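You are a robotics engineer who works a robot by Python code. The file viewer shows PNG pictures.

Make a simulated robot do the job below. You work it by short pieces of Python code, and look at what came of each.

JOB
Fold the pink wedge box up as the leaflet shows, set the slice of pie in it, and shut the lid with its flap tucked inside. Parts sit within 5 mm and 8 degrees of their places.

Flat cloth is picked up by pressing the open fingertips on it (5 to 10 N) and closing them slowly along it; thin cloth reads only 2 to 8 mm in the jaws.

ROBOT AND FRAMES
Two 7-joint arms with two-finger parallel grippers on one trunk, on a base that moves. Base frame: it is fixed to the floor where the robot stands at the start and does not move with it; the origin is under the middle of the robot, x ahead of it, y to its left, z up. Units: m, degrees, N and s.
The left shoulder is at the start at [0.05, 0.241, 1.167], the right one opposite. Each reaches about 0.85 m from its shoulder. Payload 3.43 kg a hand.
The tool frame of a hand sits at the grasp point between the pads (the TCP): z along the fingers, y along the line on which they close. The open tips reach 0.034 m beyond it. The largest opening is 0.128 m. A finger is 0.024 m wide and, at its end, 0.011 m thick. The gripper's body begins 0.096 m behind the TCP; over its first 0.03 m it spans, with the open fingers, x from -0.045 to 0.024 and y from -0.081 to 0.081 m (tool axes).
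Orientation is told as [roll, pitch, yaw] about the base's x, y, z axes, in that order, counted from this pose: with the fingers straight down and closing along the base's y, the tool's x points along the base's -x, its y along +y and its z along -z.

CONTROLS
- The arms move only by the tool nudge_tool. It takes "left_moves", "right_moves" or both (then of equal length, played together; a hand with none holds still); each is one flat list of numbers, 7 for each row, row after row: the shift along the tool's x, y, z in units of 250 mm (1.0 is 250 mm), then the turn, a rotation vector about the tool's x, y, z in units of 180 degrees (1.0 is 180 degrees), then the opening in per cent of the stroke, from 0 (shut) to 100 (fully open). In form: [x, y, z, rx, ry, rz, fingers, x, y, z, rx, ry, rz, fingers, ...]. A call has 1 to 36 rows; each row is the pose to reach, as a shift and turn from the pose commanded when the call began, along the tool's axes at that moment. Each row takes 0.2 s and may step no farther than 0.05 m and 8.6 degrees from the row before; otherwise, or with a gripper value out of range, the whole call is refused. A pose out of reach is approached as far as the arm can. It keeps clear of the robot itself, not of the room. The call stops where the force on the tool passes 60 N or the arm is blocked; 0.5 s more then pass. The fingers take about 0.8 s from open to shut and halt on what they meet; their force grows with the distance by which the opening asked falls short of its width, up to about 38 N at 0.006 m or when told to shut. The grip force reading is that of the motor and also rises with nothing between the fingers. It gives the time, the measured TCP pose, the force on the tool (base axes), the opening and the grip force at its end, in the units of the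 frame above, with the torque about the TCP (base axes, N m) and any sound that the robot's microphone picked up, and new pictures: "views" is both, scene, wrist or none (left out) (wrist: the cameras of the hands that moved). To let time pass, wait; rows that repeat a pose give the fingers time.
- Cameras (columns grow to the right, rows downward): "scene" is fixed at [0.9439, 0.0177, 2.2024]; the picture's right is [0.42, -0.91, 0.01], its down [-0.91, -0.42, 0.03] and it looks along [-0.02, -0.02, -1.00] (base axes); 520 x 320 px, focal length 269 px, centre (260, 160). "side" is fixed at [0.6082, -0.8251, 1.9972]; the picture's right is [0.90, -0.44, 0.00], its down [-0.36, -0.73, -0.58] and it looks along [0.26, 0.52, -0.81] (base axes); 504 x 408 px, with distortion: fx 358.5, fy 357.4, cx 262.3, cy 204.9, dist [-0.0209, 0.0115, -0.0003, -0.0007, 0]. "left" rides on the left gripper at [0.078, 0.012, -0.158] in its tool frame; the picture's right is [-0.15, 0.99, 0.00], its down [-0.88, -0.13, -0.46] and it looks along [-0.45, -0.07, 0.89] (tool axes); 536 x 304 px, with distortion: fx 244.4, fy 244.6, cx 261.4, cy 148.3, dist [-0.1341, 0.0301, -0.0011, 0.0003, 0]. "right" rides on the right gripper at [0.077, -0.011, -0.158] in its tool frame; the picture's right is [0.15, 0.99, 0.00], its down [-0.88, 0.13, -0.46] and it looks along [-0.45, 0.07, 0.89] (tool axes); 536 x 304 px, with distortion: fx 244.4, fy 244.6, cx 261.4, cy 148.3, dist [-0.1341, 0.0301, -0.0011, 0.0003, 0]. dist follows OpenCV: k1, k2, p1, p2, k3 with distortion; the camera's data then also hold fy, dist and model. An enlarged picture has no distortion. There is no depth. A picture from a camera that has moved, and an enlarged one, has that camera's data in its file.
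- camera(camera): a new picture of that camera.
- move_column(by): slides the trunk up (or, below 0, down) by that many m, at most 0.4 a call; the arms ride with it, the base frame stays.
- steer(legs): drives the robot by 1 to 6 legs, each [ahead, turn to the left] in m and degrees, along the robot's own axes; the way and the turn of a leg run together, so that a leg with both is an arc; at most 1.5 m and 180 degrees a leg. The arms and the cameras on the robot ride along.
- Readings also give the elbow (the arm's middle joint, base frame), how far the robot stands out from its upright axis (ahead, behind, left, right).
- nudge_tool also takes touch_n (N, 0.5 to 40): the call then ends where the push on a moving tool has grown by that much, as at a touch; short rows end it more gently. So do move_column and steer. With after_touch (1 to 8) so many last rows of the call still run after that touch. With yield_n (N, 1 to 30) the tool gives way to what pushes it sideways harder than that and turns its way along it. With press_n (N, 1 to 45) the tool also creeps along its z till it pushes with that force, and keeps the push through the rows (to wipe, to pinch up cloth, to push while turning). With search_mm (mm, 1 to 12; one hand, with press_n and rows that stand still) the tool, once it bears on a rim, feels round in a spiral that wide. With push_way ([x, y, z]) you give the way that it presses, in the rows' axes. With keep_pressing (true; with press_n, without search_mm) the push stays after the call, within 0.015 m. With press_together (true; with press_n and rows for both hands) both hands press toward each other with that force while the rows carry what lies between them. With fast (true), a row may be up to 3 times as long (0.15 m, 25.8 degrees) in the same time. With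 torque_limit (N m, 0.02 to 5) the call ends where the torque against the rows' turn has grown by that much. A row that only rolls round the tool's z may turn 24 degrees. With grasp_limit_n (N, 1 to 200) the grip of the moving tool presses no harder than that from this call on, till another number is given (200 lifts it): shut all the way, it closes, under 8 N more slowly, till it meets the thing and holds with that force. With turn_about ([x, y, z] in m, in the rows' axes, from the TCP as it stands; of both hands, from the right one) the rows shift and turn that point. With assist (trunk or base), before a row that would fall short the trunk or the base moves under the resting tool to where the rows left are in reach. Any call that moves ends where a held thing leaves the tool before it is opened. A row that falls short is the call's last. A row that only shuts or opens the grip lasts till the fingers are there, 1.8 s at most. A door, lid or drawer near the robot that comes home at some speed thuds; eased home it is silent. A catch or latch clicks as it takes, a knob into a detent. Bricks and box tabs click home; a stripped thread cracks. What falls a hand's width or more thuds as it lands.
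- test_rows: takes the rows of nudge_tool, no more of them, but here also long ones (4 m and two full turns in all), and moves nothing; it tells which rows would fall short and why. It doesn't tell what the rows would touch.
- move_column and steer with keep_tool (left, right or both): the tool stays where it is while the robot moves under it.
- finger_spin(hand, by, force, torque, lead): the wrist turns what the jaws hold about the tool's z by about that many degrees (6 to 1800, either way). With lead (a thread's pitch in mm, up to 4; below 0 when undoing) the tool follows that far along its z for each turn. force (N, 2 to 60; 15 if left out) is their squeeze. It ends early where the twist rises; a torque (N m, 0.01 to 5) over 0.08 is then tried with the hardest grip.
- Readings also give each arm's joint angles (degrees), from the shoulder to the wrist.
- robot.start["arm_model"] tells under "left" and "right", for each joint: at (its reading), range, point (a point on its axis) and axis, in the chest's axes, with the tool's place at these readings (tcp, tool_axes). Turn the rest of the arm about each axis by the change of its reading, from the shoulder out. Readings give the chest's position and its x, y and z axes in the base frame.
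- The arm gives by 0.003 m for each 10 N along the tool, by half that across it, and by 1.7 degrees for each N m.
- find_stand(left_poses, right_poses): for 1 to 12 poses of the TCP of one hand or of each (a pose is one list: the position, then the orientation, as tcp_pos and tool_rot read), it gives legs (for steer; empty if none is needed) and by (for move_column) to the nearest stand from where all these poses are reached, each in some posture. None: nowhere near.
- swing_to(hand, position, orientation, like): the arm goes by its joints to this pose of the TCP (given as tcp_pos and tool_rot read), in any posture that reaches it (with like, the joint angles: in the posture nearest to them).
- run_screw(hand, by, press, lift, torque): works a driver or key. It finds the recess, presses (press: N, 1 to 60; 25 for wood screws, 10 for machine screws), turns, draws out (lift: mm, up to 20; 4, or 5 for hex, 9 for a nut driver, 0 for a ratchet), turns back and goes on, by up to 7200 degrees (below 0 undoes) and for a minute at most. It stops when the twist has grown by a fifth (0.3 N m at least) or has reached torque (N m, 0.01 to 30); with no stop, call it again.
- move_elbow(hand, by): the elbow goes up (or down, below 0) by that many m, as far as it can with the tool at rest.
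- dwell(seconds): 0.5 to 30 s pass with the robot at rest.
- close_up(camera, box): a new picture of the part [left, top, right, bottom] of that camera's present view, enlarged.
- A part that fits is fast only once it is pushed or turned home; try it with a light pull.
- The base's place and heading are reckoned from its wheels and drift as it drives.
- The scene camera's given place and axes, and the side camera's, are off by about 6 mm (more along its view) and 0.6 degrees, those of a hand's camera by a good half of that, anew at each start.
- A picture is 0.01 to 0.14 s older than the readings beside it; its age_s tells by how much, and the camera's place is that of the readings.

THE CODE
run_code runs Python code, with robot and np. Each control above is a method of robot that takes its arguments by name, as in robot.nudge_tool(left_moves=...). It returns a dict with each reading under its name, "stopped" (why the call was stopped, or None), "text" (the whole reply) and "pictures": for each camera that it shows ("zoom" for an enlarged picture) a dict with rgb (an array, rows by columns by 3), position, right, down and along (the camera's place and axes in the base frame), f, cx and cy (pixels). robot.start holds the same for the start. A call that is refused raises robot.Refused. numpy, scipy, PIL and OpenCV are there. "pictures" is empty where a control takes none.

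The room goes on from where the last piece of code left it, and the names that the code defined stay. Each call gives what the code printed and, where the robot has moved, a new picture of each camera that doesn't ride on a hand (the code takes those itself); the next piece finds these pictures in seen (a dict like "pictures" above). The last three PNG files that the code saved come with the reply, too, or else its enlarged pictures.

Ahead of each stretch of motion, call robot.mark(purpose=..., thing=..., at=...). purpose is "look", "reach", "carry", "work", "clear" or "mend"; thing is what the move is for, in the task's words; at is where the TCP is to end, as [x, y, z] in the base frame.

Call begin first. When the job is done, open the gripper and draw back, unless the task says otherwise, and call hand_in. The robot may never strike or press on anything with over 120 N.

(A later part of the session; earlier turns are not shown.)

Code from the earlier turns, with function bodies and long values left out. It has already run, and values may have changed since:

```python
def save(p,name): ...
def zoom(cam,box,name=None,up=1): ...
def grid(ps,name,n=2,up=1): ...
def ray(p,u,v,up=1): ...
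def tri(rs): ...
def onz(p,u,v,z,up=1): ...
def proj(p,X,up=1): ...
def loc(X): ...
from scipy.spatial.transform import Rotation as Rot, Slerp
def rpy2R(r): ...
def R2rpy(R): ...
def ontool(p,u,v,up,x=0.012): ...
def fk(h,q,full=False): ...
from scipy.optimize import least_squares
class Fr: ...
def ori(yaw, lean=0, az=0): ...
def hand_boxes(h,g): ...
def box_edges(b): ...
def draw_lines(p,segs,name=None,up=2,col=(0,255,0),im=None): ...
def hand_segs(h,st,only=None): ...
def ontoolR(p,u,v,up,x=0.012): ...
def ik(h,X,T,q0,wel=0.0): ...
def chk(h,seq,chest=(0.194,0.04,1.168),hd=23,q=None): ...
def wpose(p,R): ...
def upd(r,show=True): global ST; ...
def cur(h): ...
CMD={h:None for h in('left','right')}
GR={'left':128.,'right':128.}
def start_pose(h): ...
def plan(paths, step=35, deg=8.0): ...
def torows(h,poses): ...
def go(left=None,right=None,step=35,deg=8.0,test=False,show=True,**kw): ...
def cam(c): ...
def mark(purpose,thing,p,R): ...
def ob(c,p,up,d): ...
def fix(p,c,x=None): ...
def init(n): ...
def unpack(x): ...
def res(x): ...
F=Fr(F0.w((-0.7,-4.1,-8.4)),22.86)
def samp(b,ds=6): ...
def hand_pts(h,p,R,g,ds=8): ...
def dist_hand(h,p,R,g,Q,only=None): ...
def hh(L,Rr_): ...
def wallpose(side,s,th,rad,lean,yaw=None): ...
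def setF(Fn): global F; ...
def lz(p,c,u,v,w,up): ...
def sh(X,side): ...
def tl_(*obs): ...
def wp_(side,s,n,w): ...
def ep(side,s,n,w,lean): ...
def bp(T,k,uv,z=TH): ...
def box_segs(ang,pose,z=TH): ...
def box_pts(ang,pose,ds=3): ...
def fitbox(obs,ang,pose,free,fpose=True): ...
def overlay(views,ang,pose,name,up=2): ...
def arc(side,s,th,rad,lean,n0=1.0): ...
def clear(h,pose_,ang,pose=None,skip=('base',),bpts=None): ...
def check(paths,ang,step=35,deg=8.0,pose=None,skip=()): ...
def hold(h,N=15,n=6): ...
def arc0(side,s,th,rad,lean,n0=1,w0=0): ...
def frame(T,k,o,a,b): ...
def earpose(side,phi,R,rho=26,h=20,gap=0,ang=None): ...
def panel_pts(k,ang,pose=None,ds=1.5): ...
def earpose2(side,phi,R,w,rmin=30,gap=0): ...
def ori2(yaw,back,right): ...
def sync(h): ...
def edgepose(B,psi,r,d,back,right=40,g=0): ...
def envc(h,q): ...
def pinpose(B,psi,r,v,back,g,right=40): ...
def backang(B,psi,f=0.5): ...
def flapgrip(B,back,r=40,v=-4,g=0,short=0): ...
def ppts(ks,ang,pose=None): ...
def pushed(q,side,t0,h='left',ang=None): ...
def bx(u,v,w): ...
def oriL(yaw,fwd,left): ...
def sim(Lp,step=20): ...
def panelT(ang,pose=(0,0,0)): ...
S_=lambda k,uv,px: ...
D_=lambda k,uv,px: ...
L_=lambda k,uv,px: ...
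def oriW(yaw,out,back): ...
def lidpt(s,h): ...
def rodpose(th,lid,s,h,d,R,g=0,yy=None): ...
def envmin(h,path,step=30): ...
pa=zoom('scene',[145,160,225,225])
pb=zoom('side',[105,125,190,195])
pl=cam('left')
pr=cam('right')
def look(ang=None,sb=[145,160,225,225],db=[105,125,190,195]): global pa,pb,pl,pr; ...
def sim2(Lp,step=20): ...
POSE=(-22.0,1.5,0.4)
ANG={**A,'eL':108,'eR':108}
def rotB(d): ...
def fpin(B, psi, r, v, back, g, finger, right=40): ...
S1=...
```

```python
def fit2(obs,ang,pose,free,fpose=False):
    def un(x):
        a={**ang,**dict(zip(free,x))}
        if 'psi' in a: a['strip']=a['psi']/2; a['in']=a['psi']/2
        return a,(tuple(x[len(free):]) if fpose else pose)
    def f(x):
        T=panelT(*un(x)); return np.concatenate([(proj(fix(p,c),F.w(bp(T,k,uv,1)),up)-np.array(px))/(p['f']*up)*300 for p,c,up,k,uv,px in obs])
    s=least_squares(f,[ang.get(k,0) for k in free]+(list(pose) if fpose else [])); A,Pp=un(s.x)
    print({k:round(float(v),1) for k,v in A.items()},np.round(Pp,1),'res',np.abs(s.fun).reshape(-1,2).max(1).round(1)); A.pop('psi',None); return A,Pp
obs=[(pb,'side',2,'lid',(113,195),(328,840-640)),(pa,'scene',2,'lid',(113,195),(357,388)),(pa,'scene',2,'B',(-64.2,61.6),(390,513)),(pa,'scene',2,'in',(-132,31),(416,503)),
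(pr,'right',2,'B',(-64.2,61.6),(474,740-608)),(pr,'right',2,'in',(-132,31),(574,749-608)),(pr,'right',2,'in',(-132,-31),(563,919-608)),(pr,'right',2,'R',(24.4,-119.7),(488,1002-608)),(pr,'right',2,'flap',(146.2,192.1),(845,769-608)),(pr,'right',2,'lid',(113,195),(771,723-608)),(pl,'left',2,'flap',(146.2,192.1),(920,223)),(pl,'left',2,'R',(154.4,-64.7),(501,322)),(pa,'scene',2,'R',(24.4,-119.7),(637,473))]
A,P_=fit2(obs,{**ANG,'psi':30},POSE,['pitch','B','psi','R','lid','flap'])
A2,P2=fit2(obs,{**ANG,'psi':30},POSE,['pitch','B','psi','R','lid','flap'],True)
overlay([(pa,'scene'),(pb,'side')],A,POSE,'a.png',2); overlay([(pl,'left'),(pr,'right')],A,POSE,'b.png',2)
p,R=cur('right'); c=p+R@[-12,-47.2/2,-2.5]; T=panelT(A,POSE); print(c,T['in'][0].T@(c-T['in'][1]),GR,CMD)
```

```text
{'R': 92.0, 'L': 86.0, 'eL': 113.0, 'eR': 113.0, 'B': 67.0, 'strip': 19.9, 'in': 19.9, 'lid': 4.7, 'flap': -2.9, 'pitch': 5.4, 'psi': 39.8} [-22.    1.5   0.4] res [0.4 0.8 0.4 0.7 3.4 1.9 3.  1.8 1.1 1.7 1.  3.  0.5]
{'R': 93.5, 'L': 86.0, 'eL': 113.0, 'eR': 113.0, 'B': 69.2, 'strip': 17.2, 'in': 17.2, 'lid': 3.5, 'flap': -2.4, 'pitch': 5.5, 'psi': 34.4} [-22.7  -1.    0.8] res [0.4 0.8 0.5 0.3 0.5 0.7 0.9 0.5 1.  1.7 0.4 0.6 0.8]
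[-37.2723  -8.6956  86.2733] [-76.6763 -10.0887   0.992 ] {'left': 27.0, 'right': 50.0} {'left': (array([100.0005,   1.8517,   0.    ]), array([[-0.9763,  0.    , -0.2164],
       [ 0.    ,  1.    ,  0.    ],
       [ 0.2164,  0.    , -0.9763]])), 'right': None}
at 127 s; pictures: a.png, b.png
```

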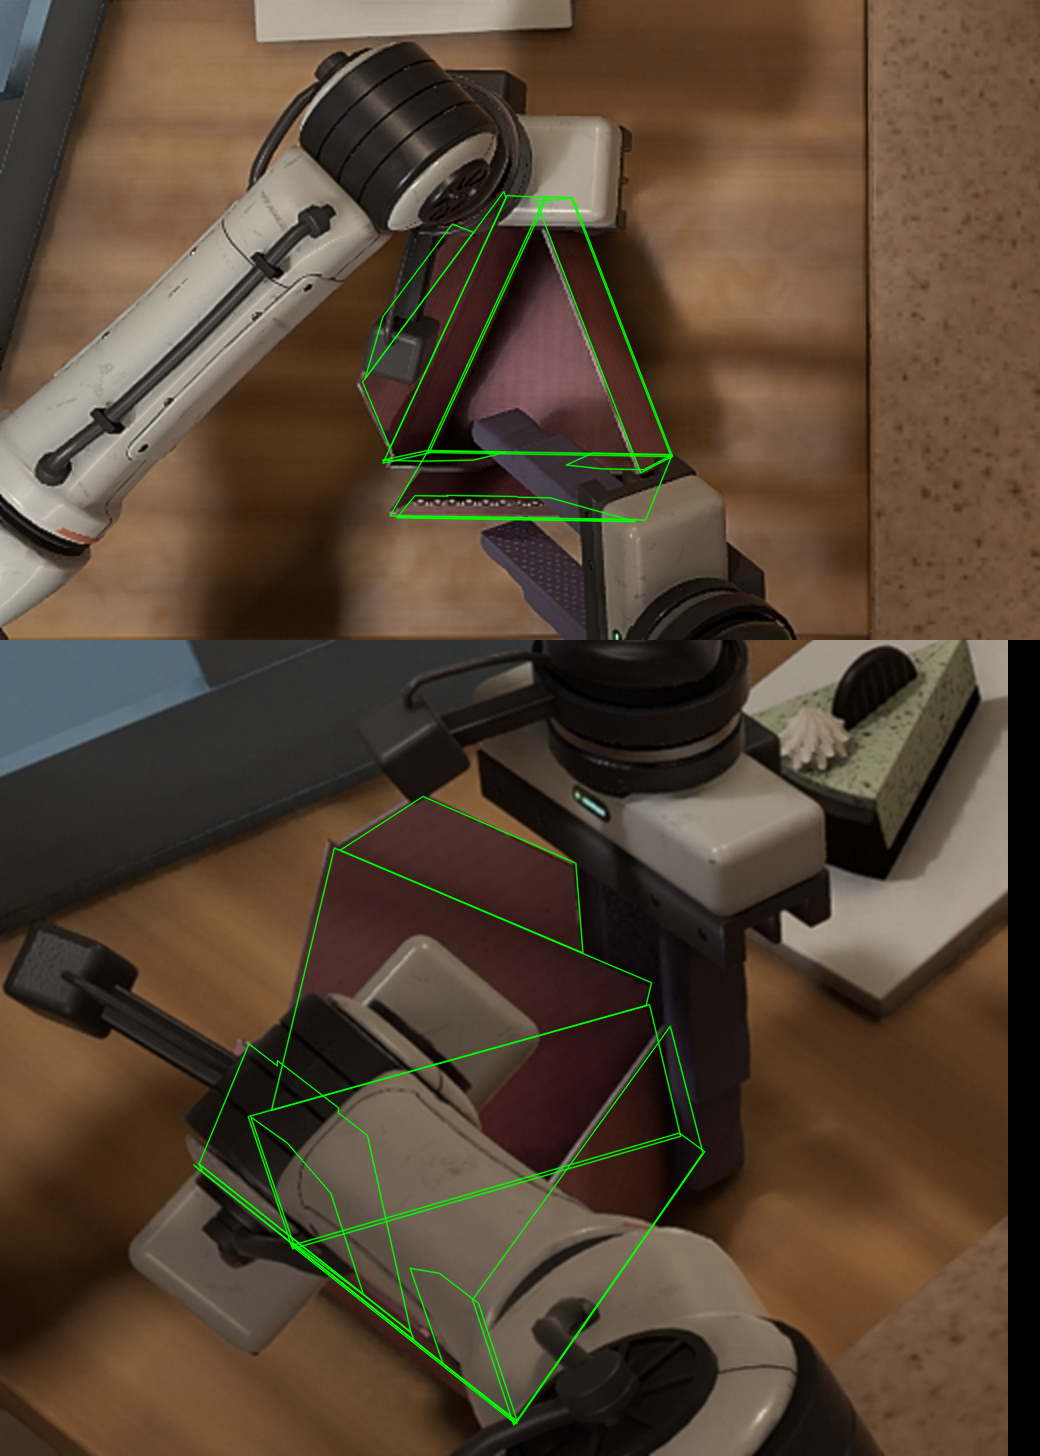

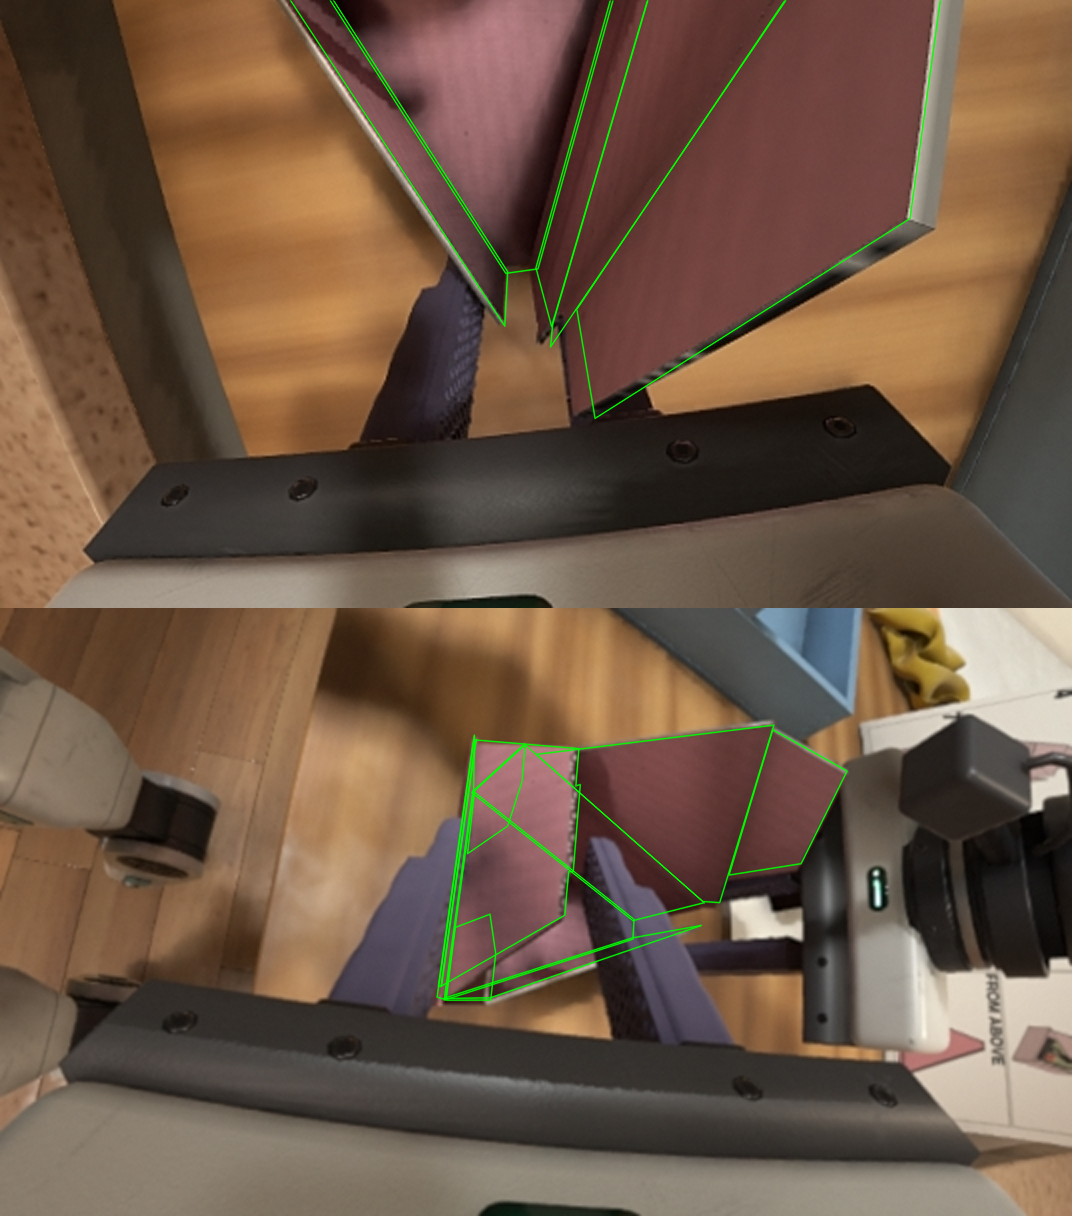

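```python
POSE=(-22.4,0.3,0.6); ANG['pitch']=0.3; GR['right']=47.2
S2=[fpin(76,52,9,-11,22,50,-1),fpin(80,68,13,-12,27,50,-1),fpin(80,78,17,-12,29,54,-1),fpin(80,90,20,-12,30,54,-1)]
for q,(B_,ps) in zip(S2,[(76,52),(80,68),(80,78),(80,90)]):
    a=backang(B_,ps); print(q[0].round(1),(q[0]+q[1]@[-12,-q[2]/2,-2.5]).round(1),dist_hand('right',q[0],q[1],q[2],ppts(['in'],a),only=lambda k:k[-1]=='p'))
```

```text
[-10.7   0.   90.6] [-31.7 -10.8  75.9] (1.0, 'tipp')
[-1.  -0.9 93. ] [-20.7 -11.7  76.5] (-2.2, 'tipp')
[ 4.9 -0.8 95.2] [-15.9 -11.6  77. ] (8.3, 'tipp')
[ 8.9 -0.8 94.7] [-11.6 -11.6  76.1] (21.2, 'tipp')
at 127 s; pictures: none, as the robot has not moved
```

```python
S2=[fpin(73,48,9,-11,22,68,-1),fpin(80,68,13,-12,27,70,-1),fpin(80,78,17,-12,29,70,-1),fpin(80,90,20,-12,30,70,-1)]
for q,(B_,ps) in zip(S2,[(73,48),(80,68),(80,78),(80,90)]):
    a=backang(B_,ps); print(q[0].round(1),dist_hand('right',q[0],q[1],q[2],ppts(['in','lid','flap'],a),only=lambda k:k[-1]=='p'),hh((*cur('left'),27),q))
mark('work','inner flap of the back wall',S2[-1][0],S2[-1][1])
r=go(right=S2,step=4,deg=4)
look(backang(80,90))
```

```text
[-6.9 -0.  93.7] (22.7, 'tipp') (49.2, 'finp', 'cam')
[ 7.9 -0.9 97.5] (17.7, 'tipp') (42.1, 'finp', 'cam')
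[11.9 -0.8 99. ] (22.8, 'tipp') (40.1, 'finp', 'cam')
[15.8 -0.8 98.7] (29.3, 'tipp') (39.6, 'finp', 'cam')
t 129.3 stopped: None ["right joints allow a turn about the tool's z of: [240.0, -230.0]"]
  left tip [101.8   0.3   0.6] z [-0.216 -0.001 -0.976] F [ 1.   0.6 -0.2] g 27.0 gf 3.4 q [87, -2, -98, 41, 102, -92, 44]
  right tip [17.6 -0.8 98.4] z [ 0.382  0.645 -0.662] F [-0.2 -0.   0.8] g 68.1 gf 0.4 q [105, 42, -116, 128, -128, 30, 8]
at 129 s; pictures: scene, side, a.png, b.png
```

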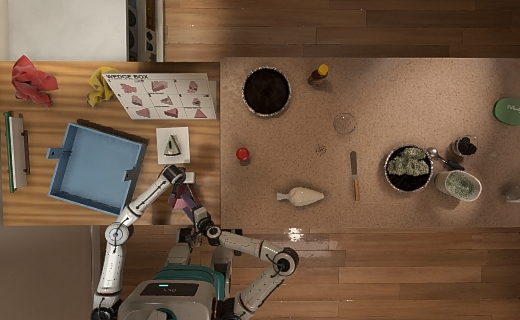

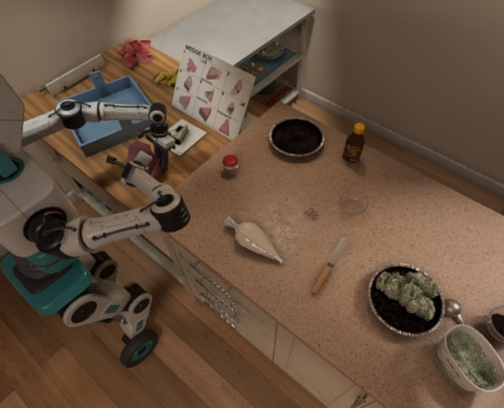

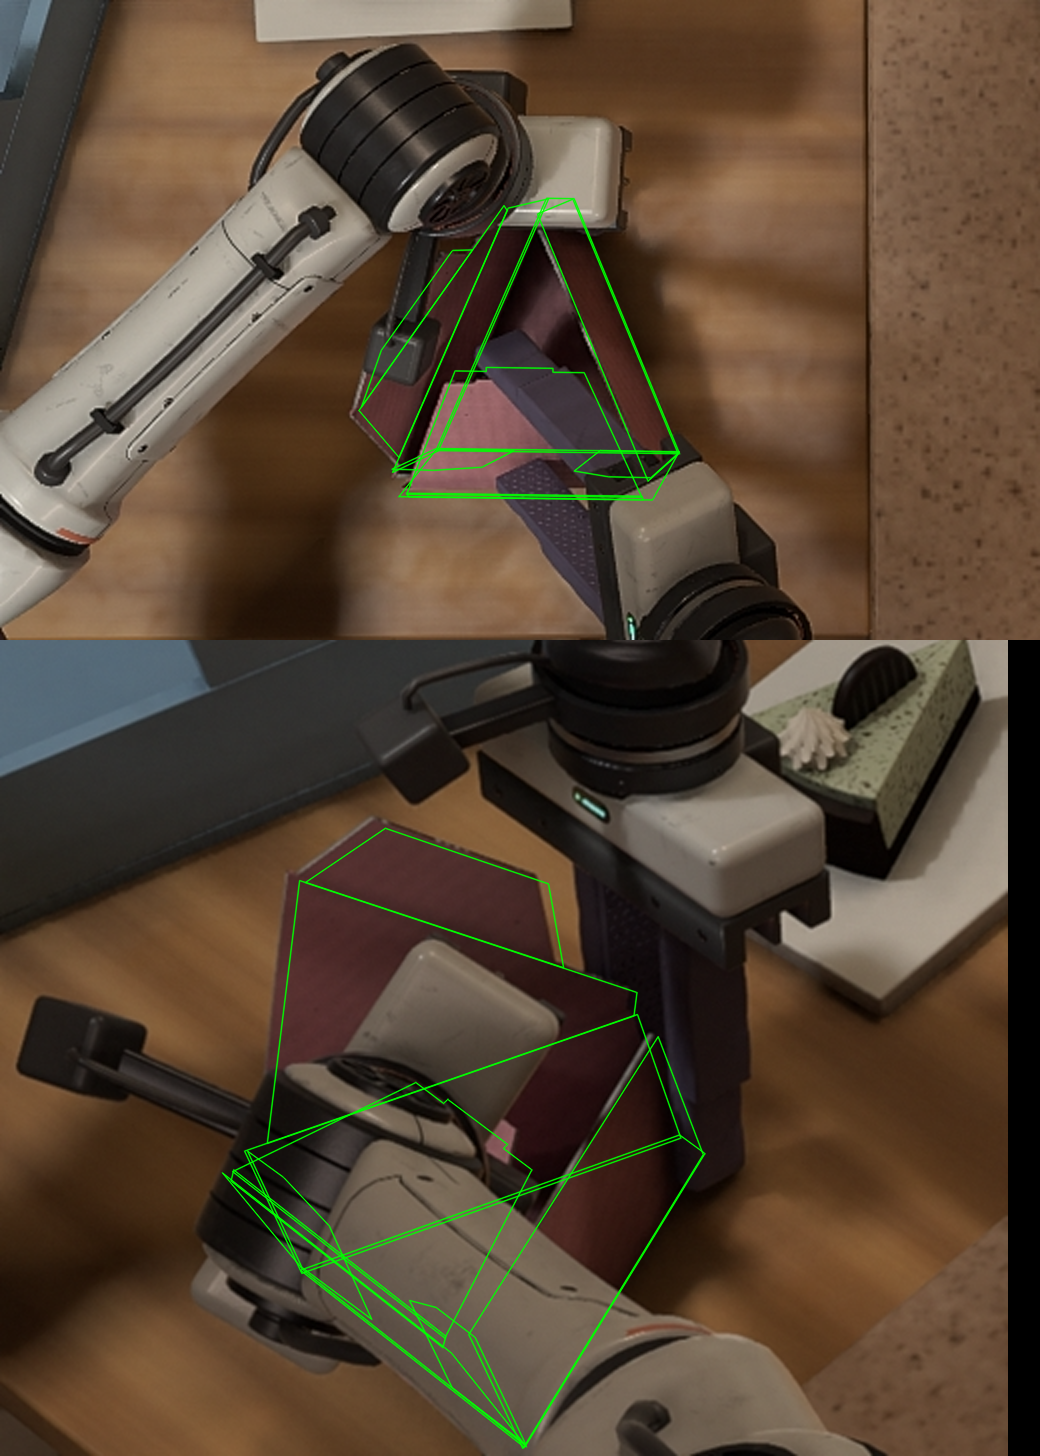

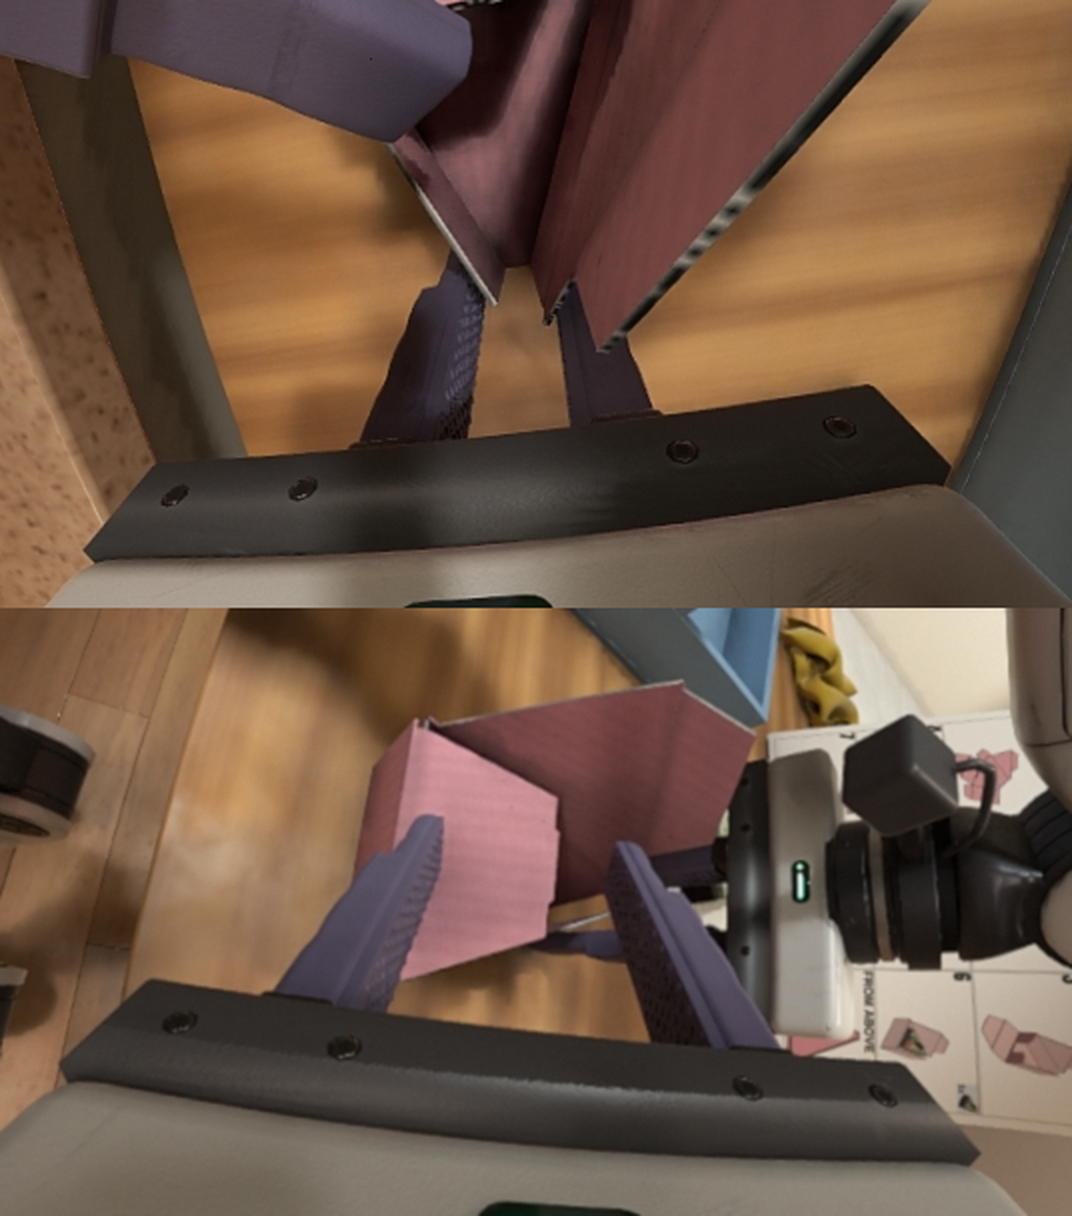

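```python
obs=[(pb,'side',2,'lid',(113,195),(288,873-640)),(pa,'scene',2,'lid',(113,195),(351,414)),(pa,'scene',2,'in',(-132,31),(443,382)),(pb,'side',2,'in',(-132,-31),(515,1128-640)),
(pr,'right',2,'B',(-64.2,61.6),(419,720-608)),(pr,'right',2,'in',(-132,31),(557,799-608)),(pr,'right',2,'in',(-132,-31),(547,936-608)),(pr,'right',2,'flap',(146.2,192.1),(753,733-608)),(pr,'right',2,'lid',(113,195),(681,681-608)),(pl,'left',2,'R',(154.4,-64.7),(495,303)),(pr,'right',2,'base',(0,62),(373,769-608)),(pl,'left',2,'L',(154.2,64.2),(546,313)),(pb,'side',2,'R',(154.4,-64.7),(653,1034-640)),(pl,'left',2,'base',(130,7),(530,265)),(pl,'left',2,'base',(130,-7),(504,267))]
A2,P2=fit2(obs,{**ANG,'psi':80},POSE,['pitch','B','psi','R','L','lid','flap'],True)
p,R=cur('right'); T=panelT(A2,P2)
for y in(0,10): c=p+R@[-12,-68.1/2-y,-2.5]; print(c,T['in'][0].T@(c-T['in'][1]))
z=zoom('right',[165,40,305,200],'b.png',2)
```

```text
{'R': 94.0, 'L': 84.8, 'eL': 113.0, 'eR': 113.0, 'B': 87.2, 'strip': 33.9, 'in': 33.9, 'lid': 0.8, 'flap': 2.0, 'pitch': 0.8, 'psi': 67.8} [-24.7  -5.4   2.7] res [0.4 0.3 0.9 1.  1.  0.3 1.  0.  0.3 1.1 1.8 3.1 0.4 0.6 3.2]
[ -8.8328 -11.6861  76.2673] [-85.0152  -7.0254   2.0634]
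[-17.479  -11.7236  71.2432] [-75.0765  -6.6586   3.1066]
at 129 s; pictures: b.png
```

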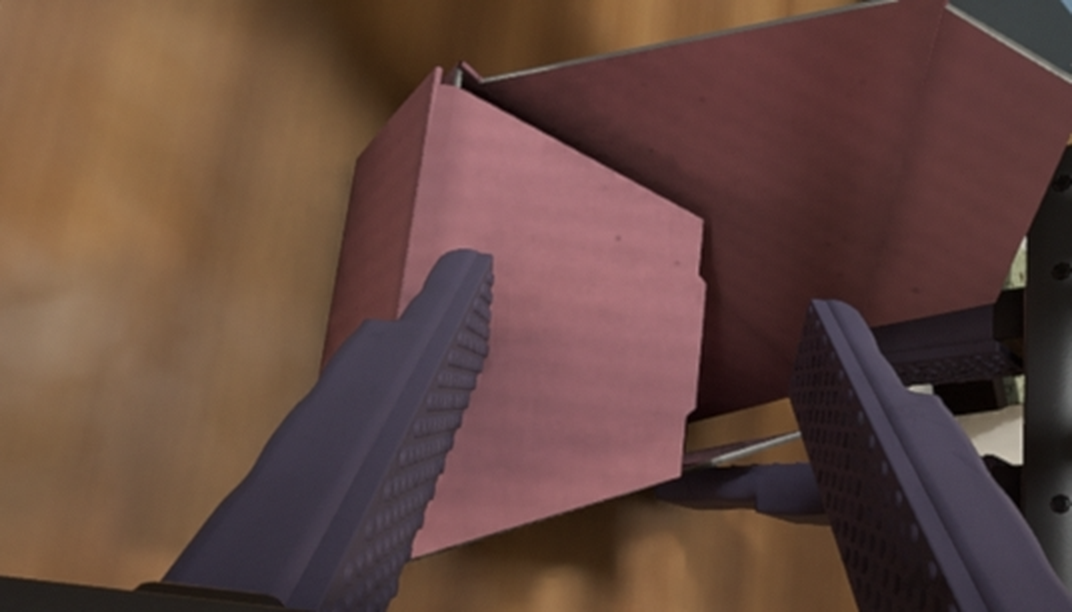

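```python
POSE=(-24.2,-3.5,2.0); ANG.update(pitch=0.5,R=93,L=85,lid=1,flap=2)
def fpin(B,psi,r,v,back,g,finger,right=40,off=2.4):
    T=panelT(backang(B,psi),POSE); k='in' if r>=0 else 'B'
    X=bp(T,k,(-68.6-r,v),0); N=-T[k][0][:,2]; R=ori2(-90,back,right)
    ci=R@np.array([-12,finger*g/2,-2.5]); co=R@np.array([-12,finger*(g/2+8),-2.5])
    o=off*max(0,-R[:,2]@N)/0.766
    return (X-ci+N*(max(0,(ci-co)@N)-o),R,g)
print(fpin(87,68,16.4,-8.5,30,68.1,-1)[0],cur('right')[0])
def go_lead(h,path,step,deg,lead=1,**kw):
    ps=plan({h:path},step,deg)[h]; gs=[q[2] for q in ps]
    ps=[(q[0],q[1],gs[min(i+lead,len(gs)-1)],1000) for i,q in enumerate(ps)]
    return go(**{h:ps},step=1000,deg=8.5,**kw)
S3=[fpin(84,76,16.4,-8.5,30,52,-1),fpin(78,82,16.4,-8.5,28,24,-1),fpin(73,87,16.4,-8.5,24,0,-1),fpin(73,87,16.4,-8.5,20,0,1),fpin(73,87,16.4,-8.5,9,0,1),fpin(73,87,16.4,-8.5,8,20,1),fpin(73,87,16.4,-8.5,10,42,1)]
for q in S3: print(q[0].round(1),hh((*cur('left'),27),q))
go_lead('right',S3,5,4,test=True)
```

```text
[17.4222 -0.6807 98.0905] [17.6434 -0.7765 98.3953]
[ 7.4 -0.8 93.1] (51.8, 'finp', 'cam')
[-11.1  -1.   84.7] (71.3, 'body', 'cam')
[-26.7  -1.2  77.4] (74.1, 'body', 'cam')
[-26.1  -1.2  77. ] (68.0, 'body', 'cam')
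[-25.6  -1.2  78.7] (57.9, 'body', 'cam')
[-35.4  -1.2  77.4] (59.8, 'body', 'cam')
[-46.3  -1.2  74.9] (66.2, 'body', 'cam')
21 rows: every row is in reach
at 129 s; pictures: scene, side
```

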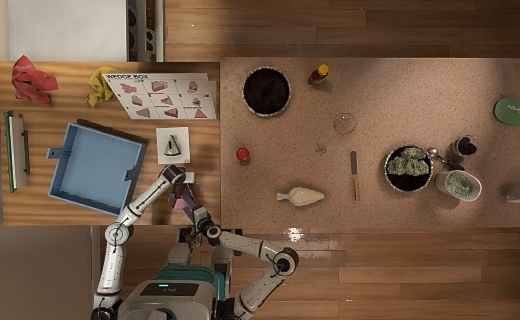

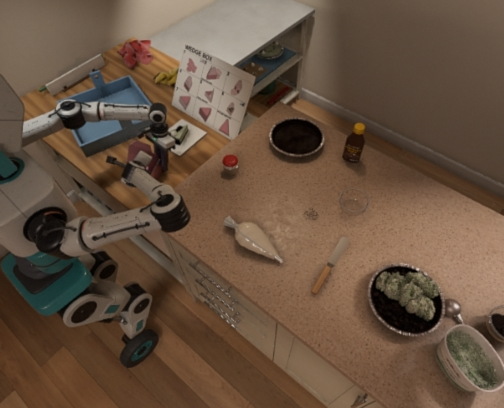

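```python
mark('work','inner flap of the back wall',S3[-1][0],S3[-1][1])
r=go_lead('right',S3,5,4)
look(backang(73,87))
```

```text
t 133.8 stopped: None ["right joints allow a turn about the tool's z of: [180.0, -160.0]"]
  left tip [101.8   0.3   0.8] z [-0.216 -0.003 -0.976] F [-0.2  0.2 -0.5] g 26.9 gf 2.2 q [87, -2, -98, 41, 102, -92, 43]
  right tip [-45.   -1.7  74.5] z [ 0.129  0.646 -0.752] F [0.3 0.7 0.9] g 41.8 gf 0.1 q [114, 38, -126, 126, -91, 22, -8]
at 134 s; pictures: scene, side, a.png, b.png
```

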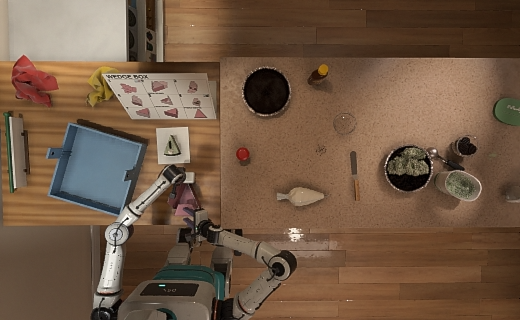

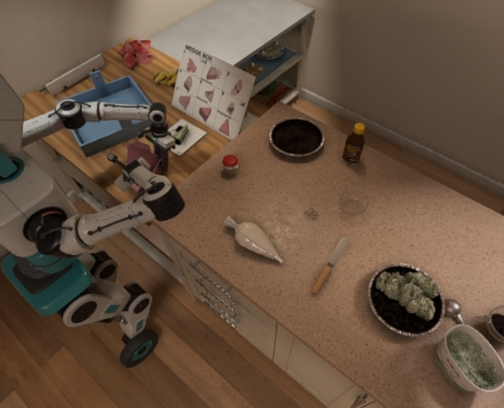

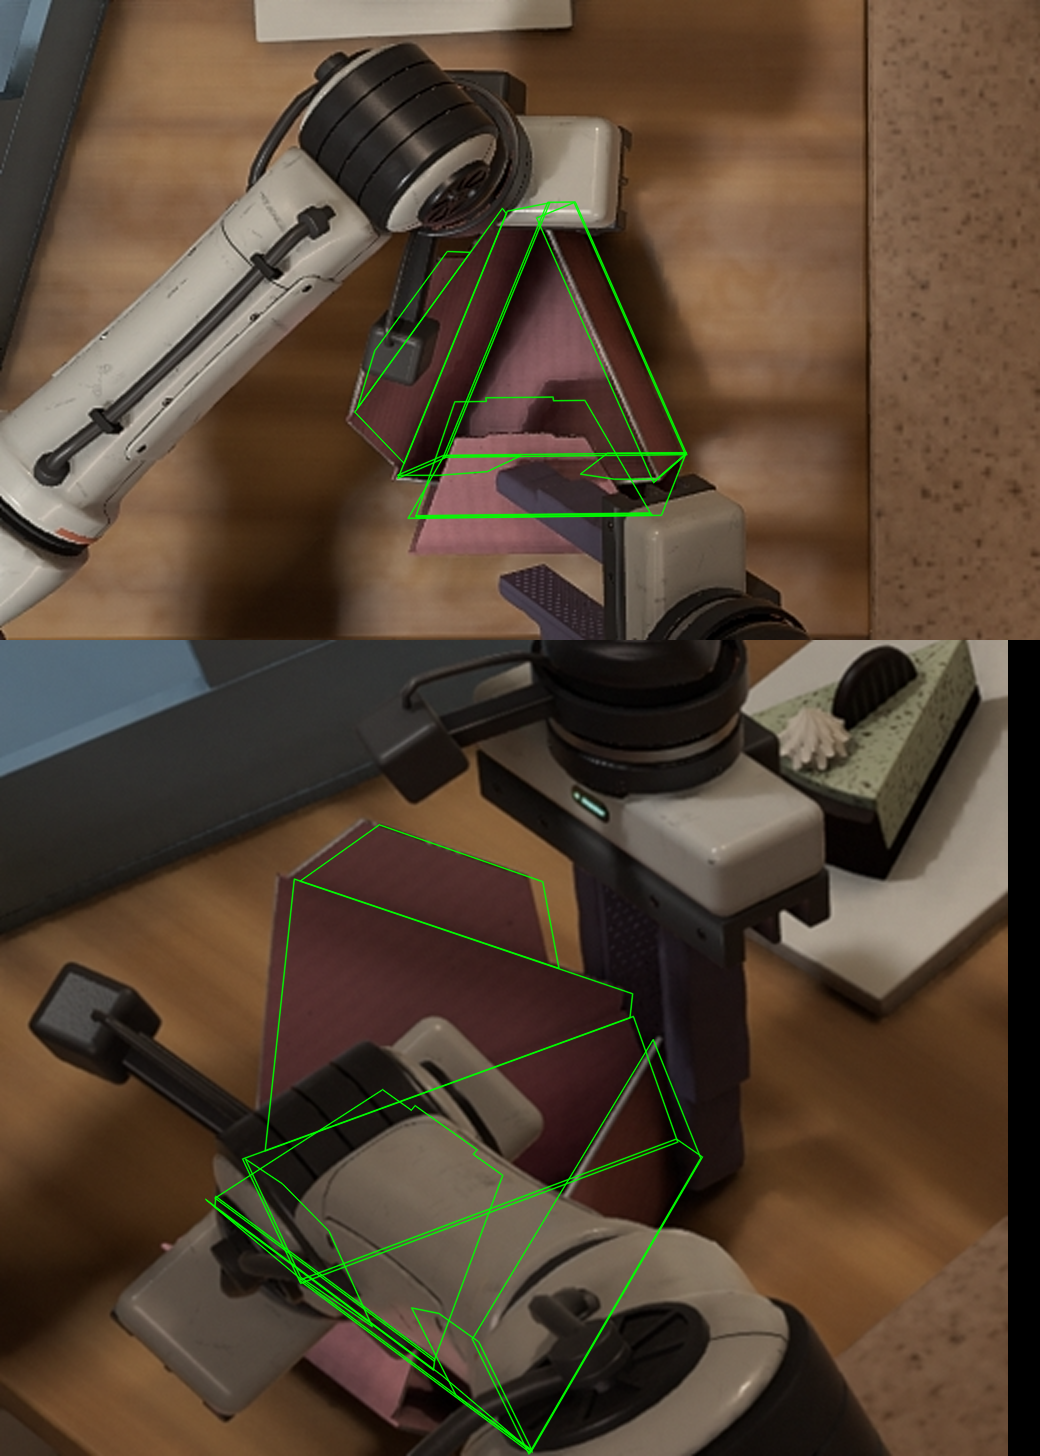

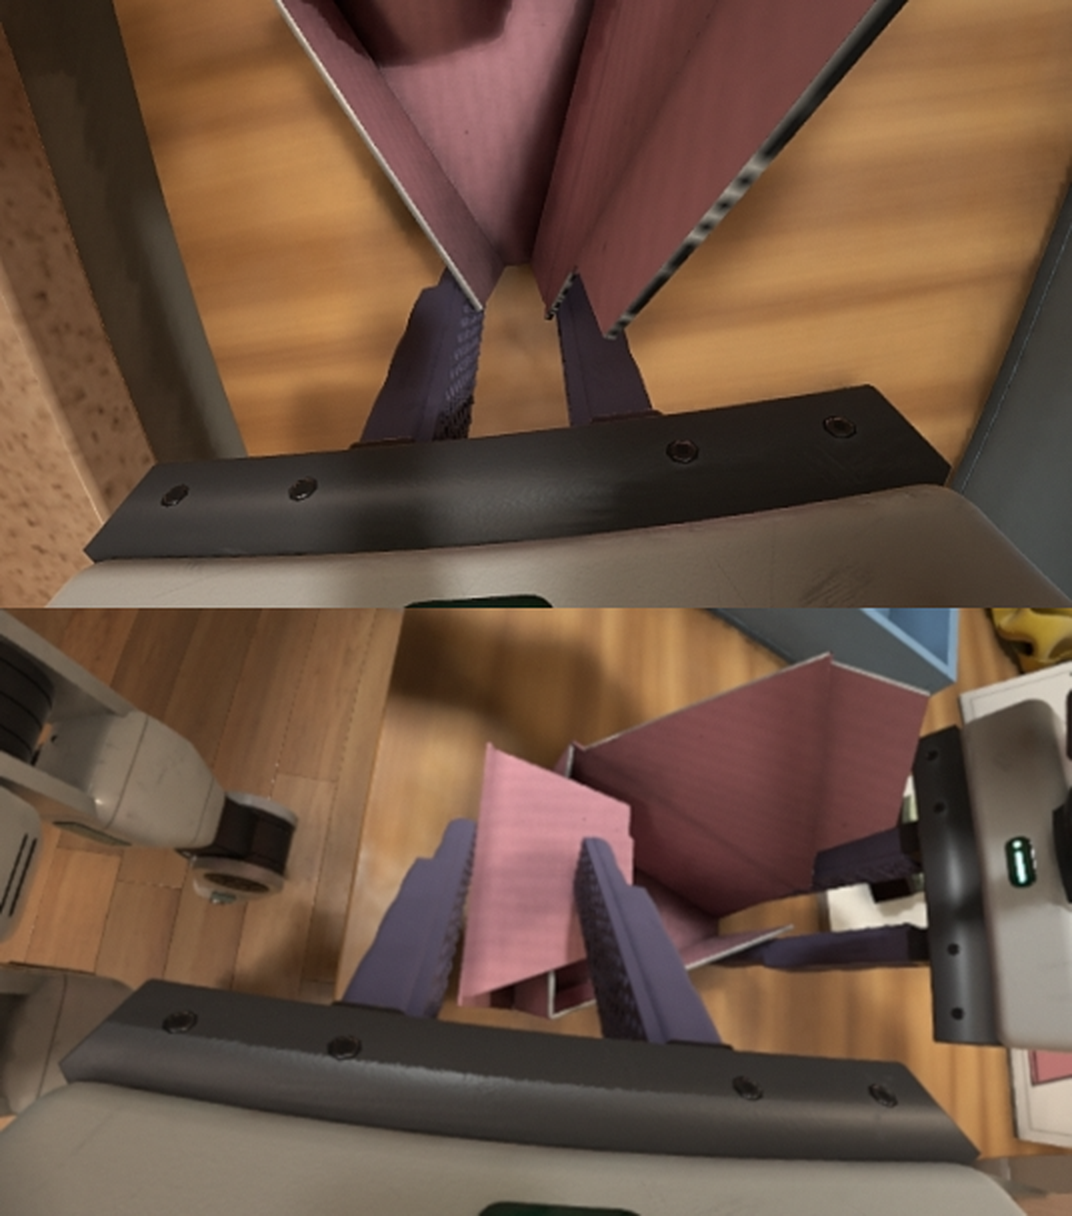

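```python
obs=[(pb,'side',2,'lid',(113,195),(278,875-640)),(pa,'scene',2,'lid',(113,195),(347,419)),(pa,'scene',2,'in',(-132,31),(456,438)),(pa,'scene',2,'in',(-132,-31),(586,438)),(pa,'scene',2,'B',(-64.2,61.6),(409,551)),(pb,'side',2,'B',(-64.2,-61.6),(395,1425-640)),
(pr,'right',2,'B',(-64.2,61.6),(488,744-608)),(pr,'right',2,'B',(-64.2,-61.6),(460,1003-608)),(pr,'right',2,'in',(-132,31),(629,805-608)),(pr,'right',2,'flap',(146.2,192.1),(929,692-608)),(pr,'right',2,'lid',(113,195),(828,654-608)),(pl,'left',2,'R',(154.4,-64.7),(481,310)),(pr,'right',2,'R',(154.4,-64.7),(792,928-608)),(pr,'right',2,'R',(24.4,-119.7),(552,1016-608)),(pl,'left',2,'L',(154.2,64.2),(548,308)),(pb,'side',2,'R',(154.4,-64.7),(661,1038-640)),(pa,'scene',2,'L',(24.2,119.2),(393,478))]
A2,P2=fit2(obs,{**ANG,'psi':100,'B':55},POSE,['pitch','B','psi','R','L','lid','flap'],True)
p,R=cur('right'); T=panelT(A2,P2)
for y in(-41.8/2,41.8/2,41.8/2+8): c=p+R@[-12,y,-2.5]; print(c,T['in'][0].T@(c-T['in'][1]))
```

```text
{'R': 88.6, 'L': 84.4, 'eL': 113.0, 'eR': 113.0, 'B': 55.1, 'strip': 52.4, 'in': 52.4, 'lid': 0.4, 'flap': -1.1, 'pitch': 0.1, 'psi': 104.7} [-24.7  -2.8   1.6] res [0.7 0.9 0.3 0.2 0.4 0.5 0.9 0.5 1.1 1.4 1.5 1.4 1.5 0.8 0.7 0.4 0.1]
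[-64.5447 -12.5566  65.192 ] [-66.5374  -8.6589  -7.4779]
[-23.3601 -12.4726  72.3378] [-107.6661   -9.7143   -0.0918]
[-15.4779 -12.4565  73.7054] [-115.5377   -9.9163    1.3218]
at 134 s; pictures: none, as the robot has not moved
```

```python
POSE=(-24.5,-2.6,1.5); ANG.update(pitch=0.1,R=88.6,L=84.4,lid=0.4,flap=-1)
def two(B,psi,r,v,back,right=40,gap=0.,off=1.4):
    T=panelT(backang(B,psi),POSE); N=-T['B'][0][:,2]; X=bp(T,'B',(-64.2,0),0)
    p,R,_=fpin(B,psi,r,v,back,0,1,right,off); R=Rot.from_euler('z',POSE[2],degrees=True).as_matrix()@R
    c=p+R@[-12,0,-2.5]; y=R[:,1]
    g1=((c-X)@N)/(y@N); g2=(c-X)@y
    g=max(g1,g2)+gap; cr=c-y*g
    return (p-y*g/2,R,g), (T['B'][0].T@(cr-T['B'][1])).round(1)
sch=[(55,105,39,-9.7,24,40,9),(55,105,39,-9.7,38,40,4),(58,106,39,-9.7,37,40,0),(66,109,39,-9.7,30,39,0),(74,113,39,-9.7,21,38,0),(81,120,38,-9.7,13,37,0),(86,131,37,-9.7,7,36,0),(88,146,36,-9.7,3,35,0),(88,160,36,-9.7,2,35,0)]
S4=[]
for s in sch:
    q,cr=two(*s); S4.append(q); print(s[:2],q[0].round(1),round(q[2],1),cr,dist_hand('right',*q,ppts(['R'],ANG)),hh((*cur('left'),27),q))
go_lead('right',S4,6,4,test=True)
```

```text
(55, 105) [-48.9  -2.1  65.5] 51.9 [-66.   -9.6  -8.8] (44.7, 'tipp') (88.3, 'body', 'cam')
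(55, 105) [-44.6  -1.9  61.2] 46.2 [-53.7  -9.6  -4. ] (45.4, 'tipp') (112.5, 'body', 'cam')
(58, 106) [-39.3  -1.8  62. ] 42.2 [-51.8  -9.6  -0. ] (43.8, 'tipp') (105.8, 'body', 'cam')
(66, 109) [-30.   -1.5  61. ] 41.7 [-49.1  -9.6  -0. ] (39.1, 'tipp') (83.9, 'body', 'cam')
(74, 113) [-21.3  -1.2  58.8] 40.8 [-47.3  -9.7  -0. ] (32.4, 'tipp') (62.6, 'body', 'cam')
(81, 120) [-15.   -0.9  54.2] 37.9 [-44.4  -9.7  -0. ] (25.8, 'tipp') (53.0, 'body', 'cam')
(86, 131) [-12.3  -0.8  47.8] 33.1 [-39.8  -9.7  -0. ] (20.4, 'finp') (53.5, 'body', 'cam')
(88, 146) [-14.1  -0.8  41.8] 25.6 [-35.2  -9.7   0. ] (16.4, 'finp') (52.7, 'body', 'body')
(88, 160) [-17.5  -0.9  37.5] 18.2 [-31.2  -9.7   0. ] (15.9, 'finp') (53.3, 'body', 'body')
22 rows: every row is in reach
at 134 s; pictures: scene, side
```

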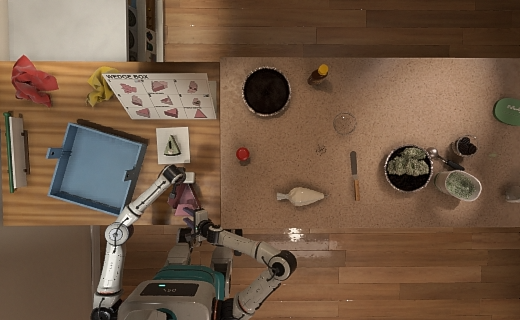

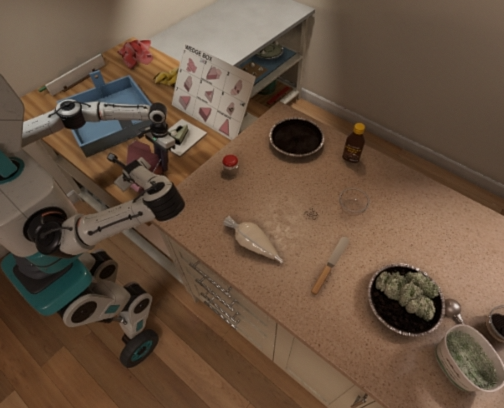

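```python
mark('work','inner flap of the back wall',S4[5][0],S4[5][1])
r=go_lead('right',S4[:6],6,4)
look(backang(81,120))
```

```text
t 137.5 stopped: None ["right joints allow a turn about the tool's z of: [180.0, -160.0]"]
  left tip [101.9   0.6   0.8] z [-0.213  0.    -0.977] F [ 2.4  0.5 -1.7] g 26.3 gf 1.3 q [87, -2, -98, 41, 102, -92, 44]
  right tip [-15.2  -0.6  60.5] z [ 0.17   0.615 -0.77 ] F [-4.1 -1.3 11.6] g 39.1 gf 2.9 q [108, 37, -122, 121, -95, 26, -11]
at 138 s; pictures: scene, side, a.png, b.png
```

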